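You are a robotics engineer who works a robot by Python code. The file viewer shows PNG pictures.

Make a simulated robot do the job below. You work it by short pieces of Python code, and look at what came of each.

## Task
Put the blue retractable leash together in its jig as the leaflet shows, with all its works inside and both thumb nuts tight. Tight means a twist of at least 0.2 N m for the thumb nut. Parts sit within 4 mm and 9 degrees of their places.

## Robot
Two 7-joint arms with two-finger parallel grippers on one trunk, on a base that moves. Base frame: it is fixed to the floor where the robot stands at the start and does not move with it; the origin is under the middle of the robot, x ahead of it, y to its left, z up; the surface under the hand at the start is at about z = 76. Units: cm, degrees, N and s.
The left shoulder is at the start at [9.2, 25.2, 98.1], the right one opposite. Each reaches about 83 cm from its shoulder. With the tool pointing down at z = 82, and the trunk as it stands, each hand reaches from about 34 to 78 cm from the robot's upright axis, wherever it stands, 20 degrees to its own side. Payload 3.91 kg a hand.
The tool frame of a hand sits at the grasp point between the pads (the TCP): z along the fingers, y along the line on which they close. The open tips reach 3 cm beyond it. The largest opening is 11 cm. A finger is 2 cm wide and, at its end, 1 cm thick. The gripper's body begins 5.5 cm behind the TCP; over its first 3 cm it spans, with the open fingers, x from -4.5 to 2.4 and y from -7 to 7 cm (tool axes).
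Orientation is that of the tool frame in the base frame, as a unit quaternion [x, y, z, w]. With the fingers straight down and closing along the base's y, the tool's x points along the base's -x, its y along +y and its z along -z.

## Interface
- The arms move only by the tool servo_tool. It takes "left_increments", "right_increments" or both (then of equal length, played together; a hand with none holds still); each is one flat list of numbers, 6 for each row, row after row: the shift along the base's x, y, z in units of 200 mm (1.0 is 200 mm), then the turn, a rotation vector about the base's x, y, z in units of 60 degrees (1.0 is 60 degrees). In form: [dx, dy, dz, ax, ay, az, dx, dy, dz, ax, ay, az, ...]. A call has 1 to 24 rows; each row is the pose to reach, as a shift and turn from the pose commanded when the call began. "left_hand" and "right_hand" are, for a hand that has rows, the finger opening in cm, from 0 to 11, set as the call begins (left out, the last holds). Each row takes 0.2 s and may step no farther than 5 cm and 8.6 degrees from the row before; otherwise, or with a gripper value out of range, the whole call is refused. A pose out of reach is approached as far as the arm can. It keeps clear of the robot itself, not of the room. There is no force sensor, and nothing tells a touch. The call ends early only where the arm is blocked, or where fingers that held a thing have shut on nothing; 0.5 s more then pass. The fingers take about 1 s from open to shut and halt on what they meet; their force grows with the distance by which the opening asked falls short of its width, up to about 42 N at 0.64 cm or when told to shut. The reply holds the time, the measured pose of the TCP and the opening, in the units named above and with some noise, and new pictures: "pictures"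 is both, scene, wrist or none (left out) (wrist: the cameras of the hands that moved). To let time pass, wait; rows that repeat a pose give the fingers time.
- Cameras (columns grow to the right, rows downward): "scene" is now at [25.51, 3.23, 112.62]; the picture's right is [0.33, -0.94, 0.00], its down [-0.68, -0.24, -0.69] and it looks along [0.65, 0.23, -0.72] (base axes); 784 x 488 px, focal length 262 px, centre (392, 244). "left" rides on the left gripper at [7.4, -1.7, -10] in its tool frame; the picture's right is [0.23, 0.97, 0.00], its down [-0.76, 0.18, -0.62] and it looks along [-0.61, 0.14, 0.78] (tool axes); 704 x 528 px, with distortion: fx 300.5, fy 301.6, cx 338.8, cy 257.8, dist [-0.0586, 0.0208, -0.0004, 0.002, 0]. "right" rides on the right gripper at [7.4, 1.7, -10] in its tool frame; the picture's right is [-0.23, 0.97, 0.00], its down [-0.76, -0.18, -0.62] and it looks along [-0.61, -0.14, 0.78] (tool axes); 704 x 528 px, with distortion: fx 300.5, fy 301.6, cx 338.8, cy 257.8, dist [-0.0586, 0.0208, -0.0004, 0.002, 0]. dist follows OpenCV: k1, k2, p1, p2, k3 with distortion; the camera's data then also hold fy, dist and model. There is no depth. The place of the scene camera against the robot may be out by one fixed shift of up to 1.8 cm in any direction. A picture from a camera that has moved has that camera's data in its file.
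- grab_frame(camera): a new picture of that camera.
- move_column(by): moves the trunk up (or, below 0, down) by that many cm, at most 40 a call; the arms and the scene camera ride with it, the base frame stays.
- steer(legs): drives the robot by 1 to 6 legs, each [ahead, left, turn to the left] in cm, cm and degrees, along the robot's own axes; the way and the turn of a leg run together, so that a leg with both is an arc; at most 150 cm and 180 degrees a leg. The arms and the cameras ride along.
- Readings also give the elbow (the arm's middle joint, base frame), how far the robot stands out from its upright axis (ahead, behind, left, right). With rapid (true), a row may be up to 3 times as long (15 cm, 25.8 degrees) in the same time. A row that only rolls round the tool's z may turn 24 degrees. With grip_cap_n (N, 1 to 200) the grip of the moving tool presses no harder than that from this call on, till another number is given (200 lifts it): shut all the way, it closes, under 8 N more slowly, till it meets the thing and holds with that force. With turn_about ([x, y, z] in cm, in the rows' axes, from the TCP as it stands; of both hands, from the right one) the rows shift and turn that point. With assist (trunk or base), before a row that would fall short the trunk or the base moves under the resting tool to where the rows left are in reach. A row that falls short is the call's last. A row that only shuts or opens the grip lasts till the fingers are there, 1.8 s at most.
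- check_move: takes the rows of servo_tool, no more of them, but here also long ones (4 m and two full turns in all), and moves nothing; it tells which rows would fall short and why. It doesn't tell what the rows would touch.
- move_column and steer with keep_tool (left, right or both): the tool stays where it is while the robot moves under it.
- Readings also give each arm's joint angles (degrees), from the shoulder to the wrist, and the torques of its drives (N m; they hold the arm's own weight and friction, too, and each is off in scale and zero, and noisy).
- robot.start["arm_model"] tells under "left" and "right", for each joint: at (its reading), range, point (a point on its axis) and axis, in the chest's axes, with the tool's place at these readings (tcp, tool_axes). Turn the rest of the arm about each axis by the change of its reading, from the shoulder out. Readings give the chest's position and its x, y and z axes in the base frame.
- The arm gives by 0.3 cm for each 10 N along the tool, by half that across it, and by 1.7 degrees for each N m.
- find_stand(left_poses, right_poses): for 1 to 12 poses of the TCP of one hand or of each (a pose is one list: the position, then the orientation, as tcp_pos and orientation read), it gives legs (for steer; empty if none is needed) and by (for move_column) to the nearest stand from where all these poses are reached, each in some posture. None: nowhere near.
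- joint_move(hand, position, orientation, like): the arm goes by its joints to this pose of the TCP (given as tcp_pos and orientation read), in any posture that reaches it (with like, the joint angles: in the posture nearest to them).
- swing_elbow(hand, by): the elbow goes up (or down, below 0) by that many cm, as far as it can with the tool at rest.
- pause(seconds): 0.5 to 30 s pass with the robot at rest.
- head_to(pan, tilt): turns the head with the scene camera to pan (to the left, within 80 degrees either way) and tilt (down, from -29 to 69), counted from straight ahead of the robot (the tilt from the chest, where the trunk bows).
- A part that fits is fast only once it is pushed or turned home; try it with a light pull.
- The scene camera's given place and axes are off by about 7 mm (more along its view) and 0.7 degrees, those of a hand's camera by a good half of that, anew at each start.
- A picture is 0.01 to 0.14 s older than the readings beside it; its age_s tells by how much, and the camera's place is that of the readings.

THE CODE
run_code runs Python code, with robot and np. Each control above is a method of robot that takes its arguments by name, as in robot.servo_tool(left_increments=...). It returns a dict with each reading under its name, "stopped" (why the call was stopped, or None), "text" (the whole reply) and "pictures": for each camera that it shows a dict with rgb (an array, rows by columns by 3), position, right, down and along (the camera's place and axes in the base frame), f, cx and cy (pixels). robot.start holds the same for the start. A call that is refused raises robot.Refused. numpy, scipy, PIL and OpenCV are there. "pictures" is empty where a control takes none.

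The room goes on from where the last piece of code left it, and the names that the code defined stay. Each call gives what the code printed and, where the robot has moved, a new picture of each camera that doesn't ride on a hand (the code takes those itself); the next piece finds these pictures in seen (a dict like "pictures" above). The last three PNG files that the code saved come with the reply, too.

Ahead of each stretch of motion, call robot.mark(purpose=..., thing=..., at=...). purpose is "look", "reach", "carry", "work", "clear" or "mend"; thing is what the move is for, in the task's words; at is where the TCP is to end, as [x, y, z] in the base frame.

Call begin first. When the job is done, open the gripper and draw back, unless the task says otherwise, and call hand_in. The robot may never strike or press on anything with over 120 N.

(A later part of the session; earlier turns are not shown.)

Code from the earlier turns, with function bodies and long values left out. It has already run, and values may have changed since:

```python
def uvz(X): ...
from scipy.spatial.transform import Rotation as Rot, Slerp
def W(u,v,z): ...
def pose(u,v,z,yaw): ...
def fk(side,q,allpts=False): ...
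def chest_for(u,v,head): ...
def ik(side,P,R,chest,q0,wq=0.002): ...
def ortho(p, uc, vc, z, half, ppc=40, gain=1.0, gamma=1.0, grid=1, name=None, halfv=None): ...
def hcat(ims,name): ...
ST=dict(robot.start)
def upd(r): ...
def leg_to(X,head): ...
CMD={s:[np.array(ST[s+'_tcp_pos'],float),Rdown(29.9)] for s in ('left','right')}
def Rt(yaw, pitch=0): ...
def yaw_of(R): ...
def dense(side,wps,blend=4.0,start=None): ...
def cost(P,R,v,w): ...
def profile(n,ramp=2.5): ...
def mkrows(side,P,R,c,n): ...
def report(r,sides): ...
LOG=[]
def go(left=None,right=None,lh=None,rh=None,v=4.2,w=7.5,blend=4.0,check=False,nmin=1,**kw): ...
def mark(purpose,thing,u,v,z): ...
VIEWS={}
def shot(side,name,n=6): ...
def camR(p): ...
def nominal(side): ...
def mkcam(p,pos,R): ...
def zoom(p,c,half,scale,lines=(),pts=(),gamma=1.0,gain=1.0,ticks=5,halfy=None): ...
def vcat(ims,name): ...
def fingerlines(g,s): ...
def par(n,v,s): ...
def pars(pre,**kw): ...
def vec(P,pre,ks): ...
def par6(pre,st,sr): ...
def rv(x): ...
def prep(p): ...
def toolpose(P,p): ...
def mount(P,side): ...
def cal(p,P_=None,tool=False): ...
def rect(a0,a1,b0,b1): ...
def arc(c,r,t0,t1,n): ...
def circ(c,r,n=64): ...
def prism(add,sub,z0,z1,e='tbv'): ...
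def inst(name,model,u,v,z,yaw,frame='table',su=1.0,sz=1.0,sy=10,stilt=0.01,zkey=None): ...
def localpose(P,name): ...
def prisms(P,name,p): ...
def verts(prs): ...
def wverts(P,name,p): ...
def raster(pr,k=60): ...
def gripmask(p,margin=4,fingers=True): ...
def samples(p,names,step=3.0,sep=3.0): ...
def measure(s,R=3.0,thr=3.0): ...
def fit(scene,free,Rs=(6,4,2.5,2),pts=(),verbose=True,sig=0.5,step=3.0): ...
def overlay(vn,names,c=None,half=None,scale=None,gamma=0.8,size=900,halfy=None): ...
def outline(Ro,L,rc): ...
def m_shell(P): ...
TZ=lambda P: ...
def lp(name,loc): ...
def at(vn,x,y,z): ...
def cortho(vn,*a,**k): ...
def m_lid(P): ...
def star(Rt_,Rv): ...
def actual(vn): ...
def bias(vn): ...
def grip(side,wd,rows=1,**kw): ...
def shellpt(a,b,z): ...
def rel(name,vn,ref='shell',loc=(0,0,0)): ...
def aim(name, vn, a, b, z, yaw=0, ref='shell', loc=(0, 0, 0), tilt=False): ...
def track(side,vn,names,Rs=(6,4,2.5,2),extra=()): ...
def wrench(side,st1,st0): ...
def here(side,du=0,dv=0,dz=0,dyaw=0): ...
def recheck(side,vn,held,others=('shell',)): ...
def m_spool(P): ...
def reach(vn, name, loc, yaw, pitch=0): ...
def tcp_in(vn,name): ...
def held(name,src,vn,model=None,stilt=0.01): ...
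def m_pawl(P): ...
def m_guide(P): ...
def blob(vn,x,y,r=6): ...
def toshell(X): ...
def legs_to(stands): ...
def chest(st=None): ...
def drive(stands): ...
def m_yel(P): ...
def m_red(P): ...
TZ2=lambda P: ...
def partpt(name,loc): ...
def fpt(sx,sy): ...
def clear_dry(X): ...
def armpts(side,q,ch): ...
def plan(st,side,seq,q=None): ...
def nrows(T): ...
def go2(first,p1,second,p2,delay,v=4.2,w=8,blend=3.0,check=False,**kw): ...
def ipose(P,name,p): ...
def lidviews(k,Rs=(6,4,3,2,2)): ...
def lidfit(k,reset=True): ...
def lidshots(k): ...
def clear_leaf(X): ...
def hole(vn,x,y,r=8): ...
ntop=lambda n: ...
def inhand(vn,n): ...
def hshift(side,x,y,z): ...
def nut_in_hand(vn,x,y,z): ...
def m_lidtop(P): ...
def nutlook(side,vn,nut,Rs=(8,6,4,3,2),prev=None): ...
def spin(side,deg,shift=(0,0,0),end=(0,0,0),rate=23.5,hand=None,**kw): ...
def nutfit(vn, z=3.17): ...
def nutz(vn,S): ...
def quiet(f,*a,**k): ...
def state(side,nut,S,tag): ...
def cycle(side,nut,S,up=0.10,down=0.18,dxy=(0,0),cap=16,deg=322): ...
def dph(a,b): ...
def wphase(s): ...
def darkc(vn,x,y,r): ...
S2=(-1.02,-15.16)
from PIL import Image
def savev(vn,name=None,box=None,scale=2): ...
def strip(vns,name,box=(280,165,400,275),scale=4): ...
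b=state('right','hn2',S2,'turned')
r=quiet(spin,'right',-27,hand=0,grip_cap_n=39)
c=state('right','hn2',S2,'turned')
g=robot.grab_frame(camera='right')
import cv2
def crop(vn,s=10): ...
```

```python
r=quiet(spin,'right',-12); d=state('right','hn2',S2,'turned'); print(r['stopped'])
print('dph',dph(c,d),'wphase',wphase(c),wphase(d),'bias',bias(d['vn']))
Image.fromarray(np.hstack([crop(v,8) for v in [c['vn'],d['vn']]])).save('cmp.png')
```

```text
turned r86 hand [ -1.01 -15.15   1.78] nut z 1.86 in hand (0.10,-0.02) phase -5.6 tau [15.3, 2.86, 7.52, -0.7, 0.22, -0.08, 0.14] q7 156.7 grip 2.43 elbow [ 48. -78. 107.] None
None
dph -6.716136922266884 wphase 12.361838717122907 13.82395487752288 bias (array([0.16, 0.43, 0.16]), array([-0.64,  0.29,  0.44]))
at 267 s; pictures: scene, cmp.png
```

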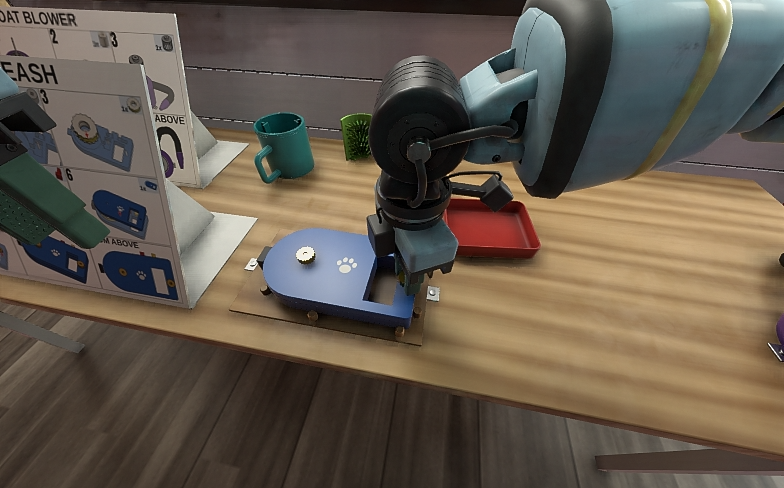

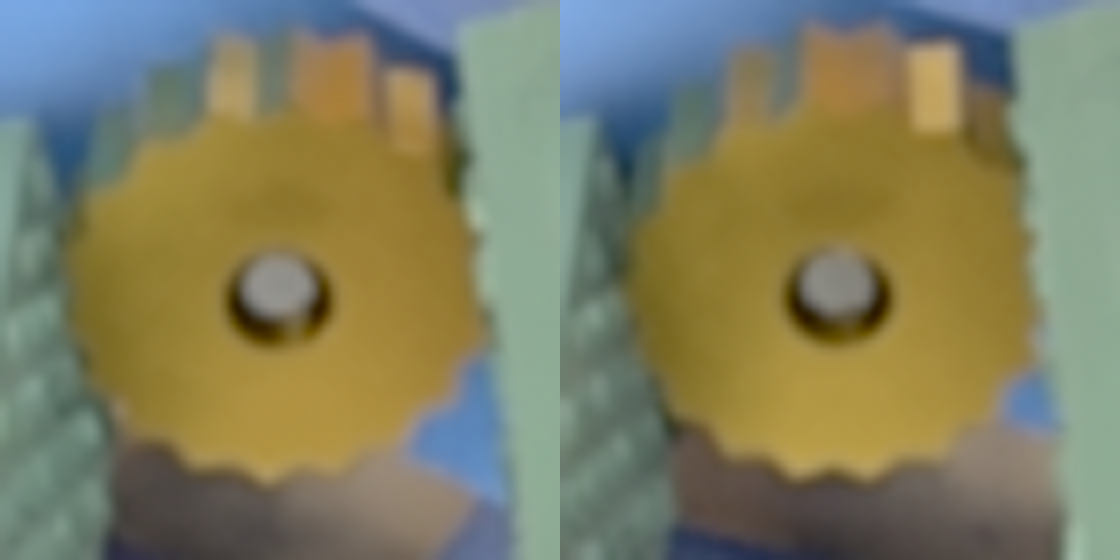

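```python
mark('clear','thumb nut on the handle stud',48.5,-60,99)
r=grip('right',3.8)
u,v,z=uvz(CMD['right'][0]); R=CMD['right'][1]
r=go(right=[(u,v,z+4.5,R),(48.5,-60,99,R)])
print(ST['right_joint torques'],r['stopped'])
for cam,n in (('scene','sF'),('right','rF'),('left','lF')):
    p=shot(cam,n)
savev('sF','sF.png',scale=2); savev('rF','rF.png'); savev('lF','lF.png')
```

```text
right t 267.6 tcp [ 47.7  -47.29  83.2 ] yaw 118.7 cmd [ 47.61 -47.59  83.17] err [0.09 0.31 0.03] rot err [-0.27  0.22 -0.34] grip 3.81
   q [144.9, 18.4, -102.4, 107.2, -75.0, 79.4, 157.2] tau [16.48, 2.03, 7.28, -0.82, 0.16, -0.06, -0.14] elbow [ 48.14 -77.61 107.46] chest [24.79, -45.71, 99.02]
right t 269.8 tcp [ 48.53 -59.68  99.18] yaw 118.5 cmd [ 48.5 -60.   99. ] err [0.03 0.32 0.18] rot err [-0.27  0.22 -0.45] grip 3.81
   q [159.4, 38.5, -93.7, 110.5, -60.0, 97.0, 144.7] tau [13.24, -0.57, 6.42, -2.6, 0.18, -0.08, -0.24] elbow [ 42.48 -89.39 112.86] chest [24.73, -45.84, 99.43]
[13.24, -0.57, 6.42, -2.6, 0.18, -0.08, -0.24] None
at 270 s; pictures: scene, sF.png, rF.png, lF.png
```

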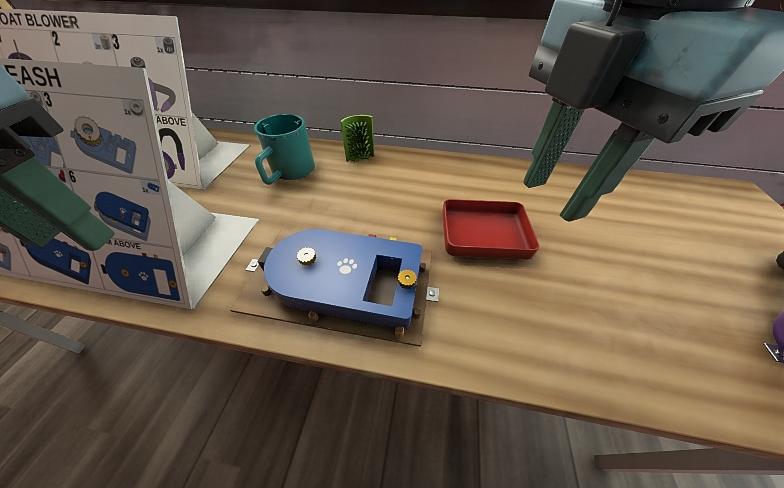

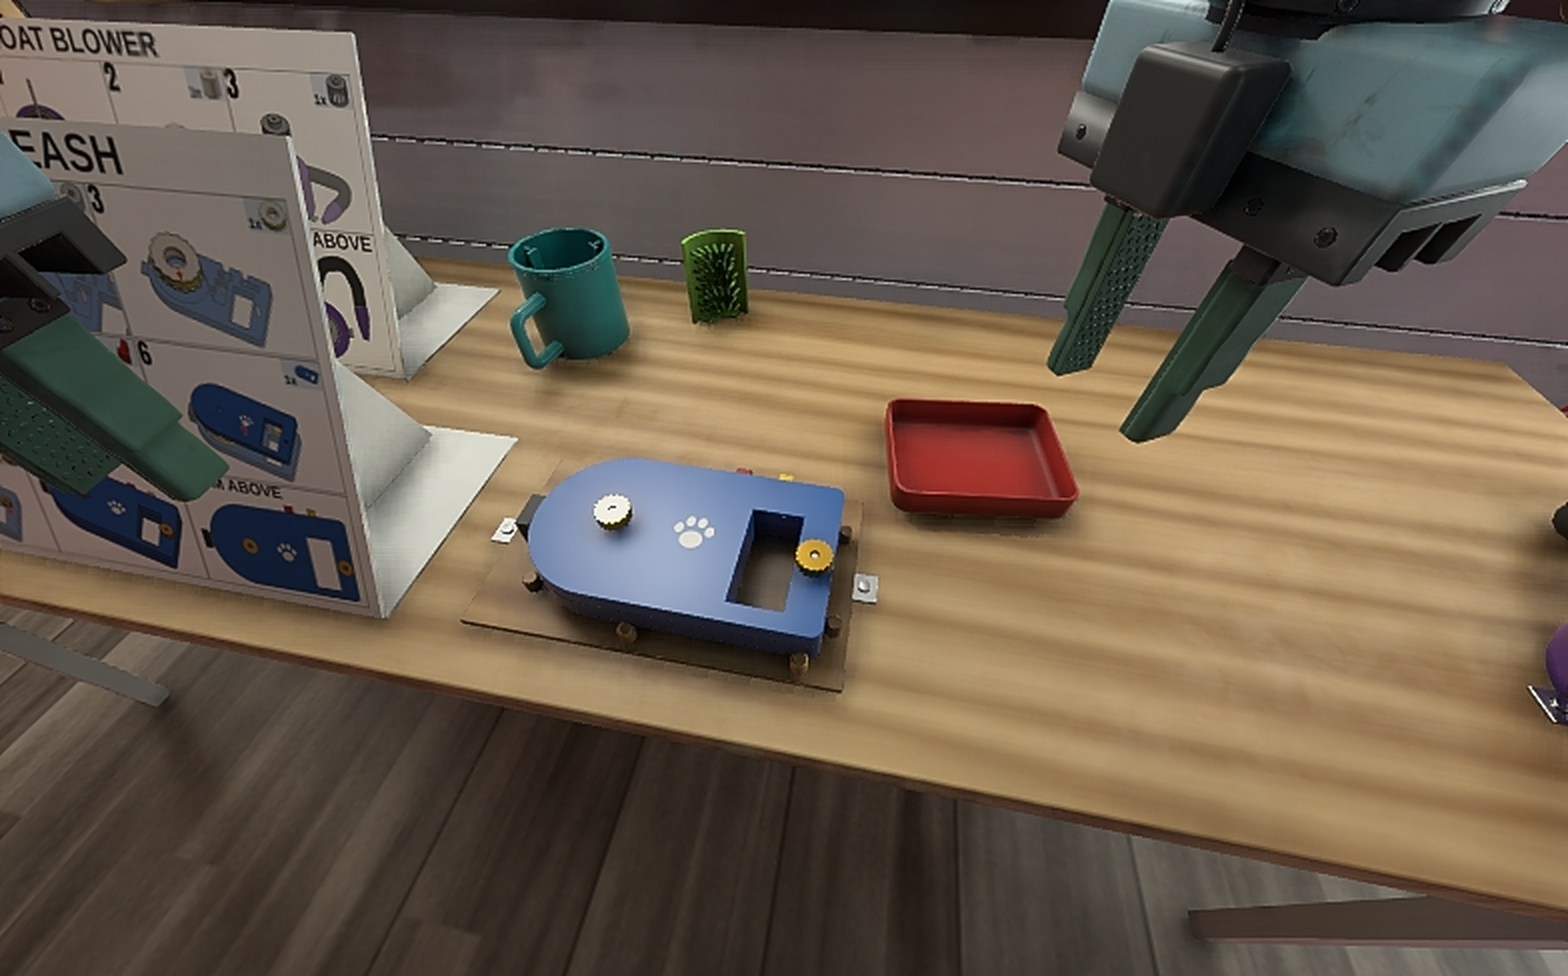

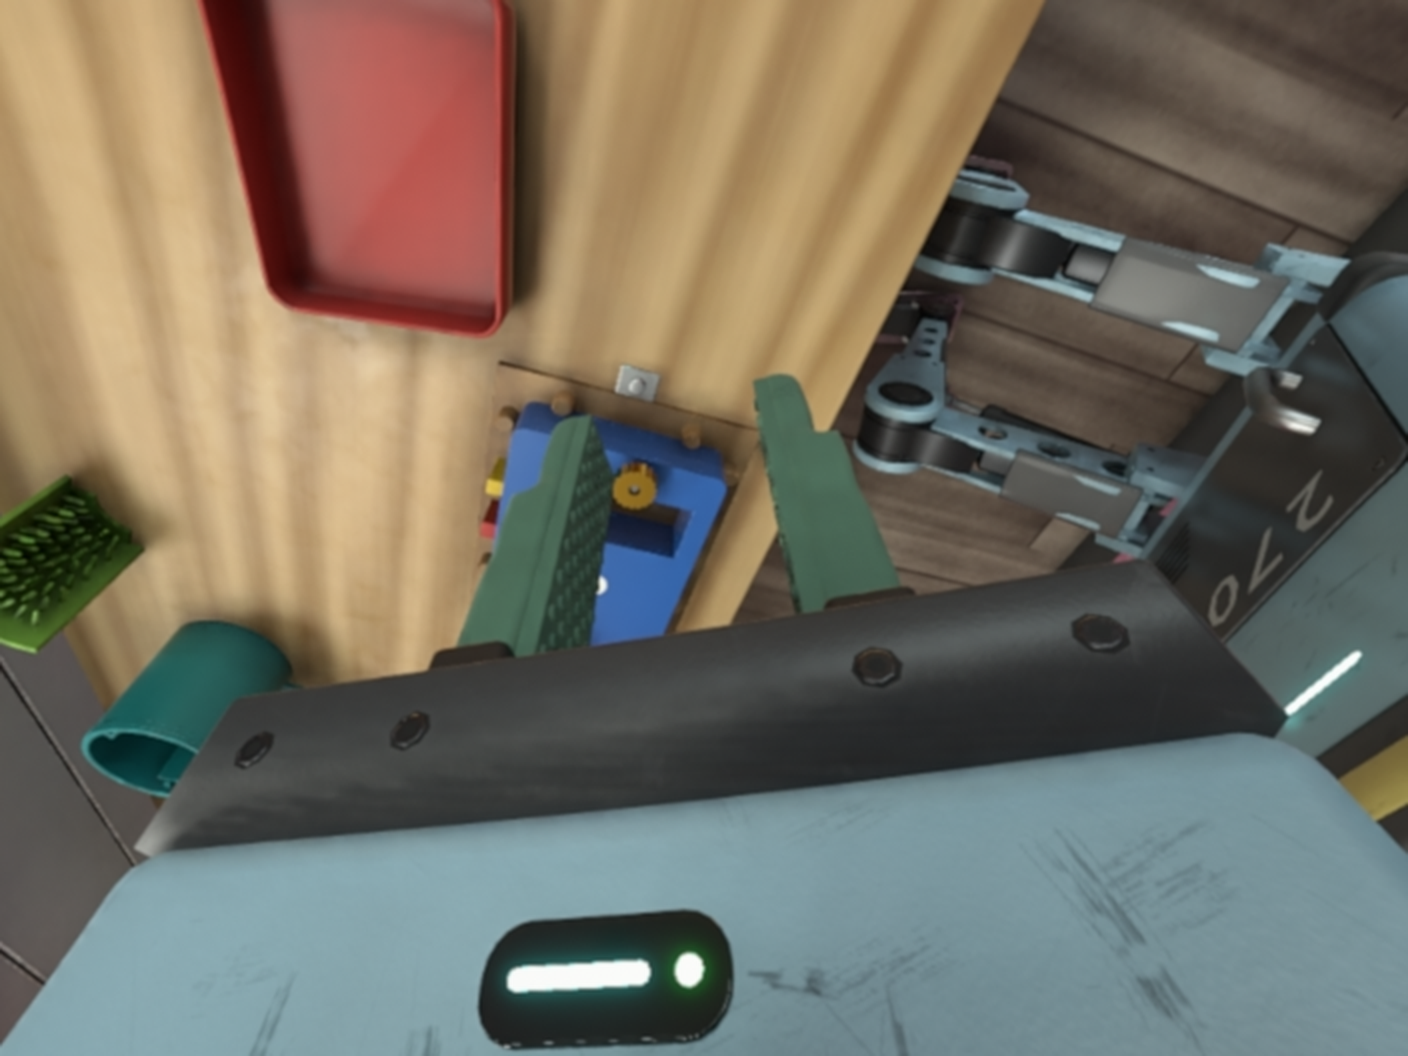

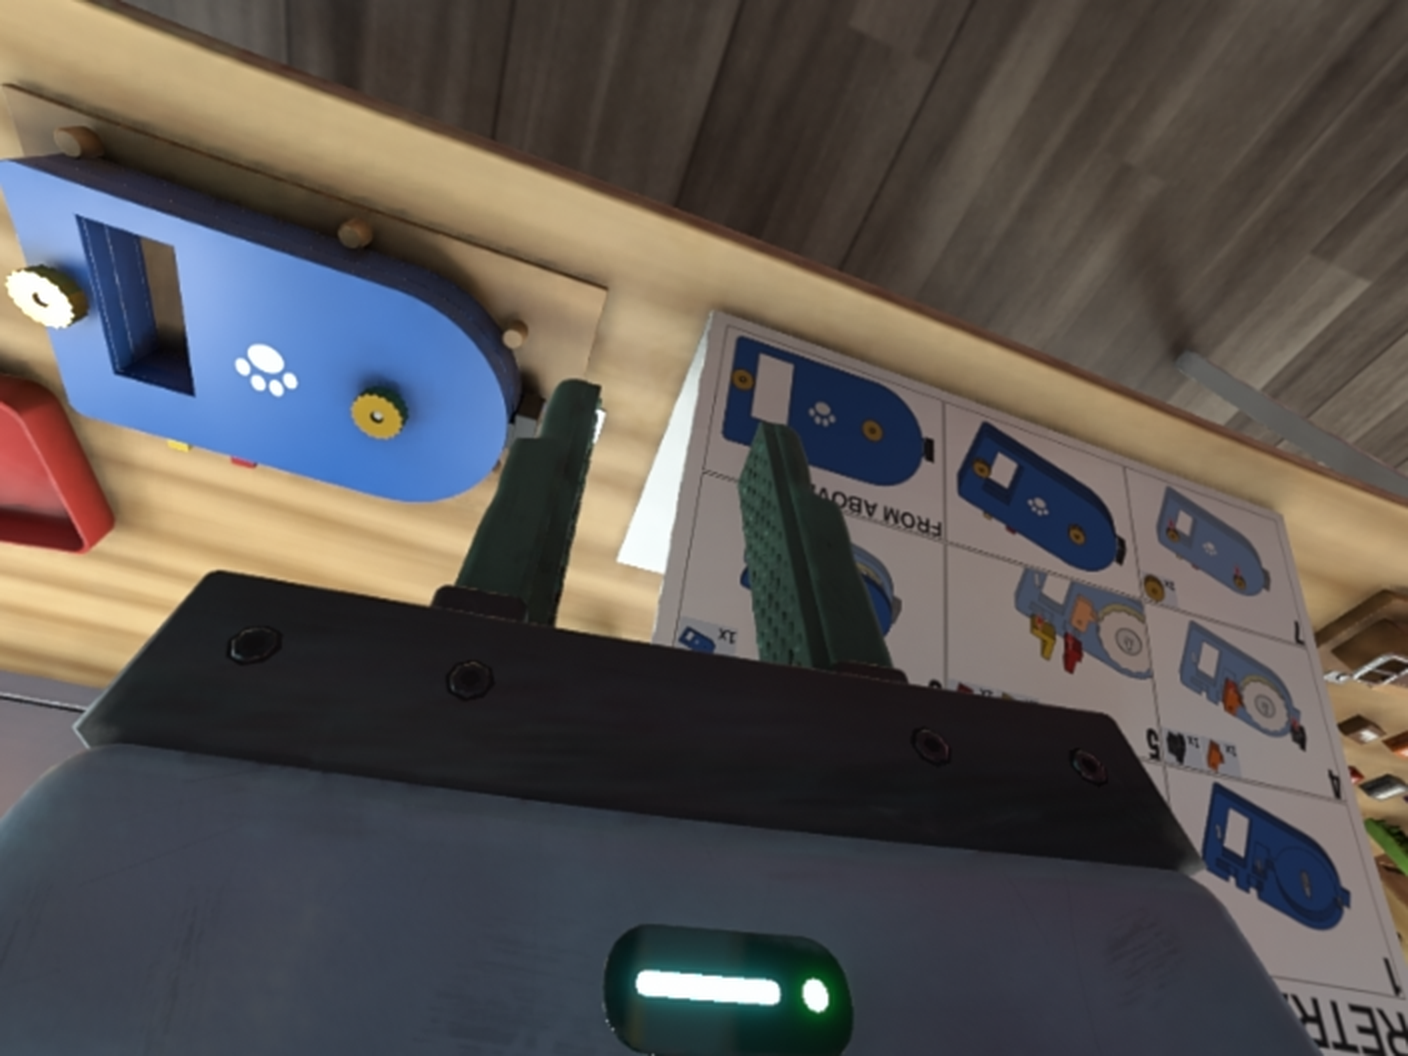

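Request:
hand_in()

```text
Handed in.
```

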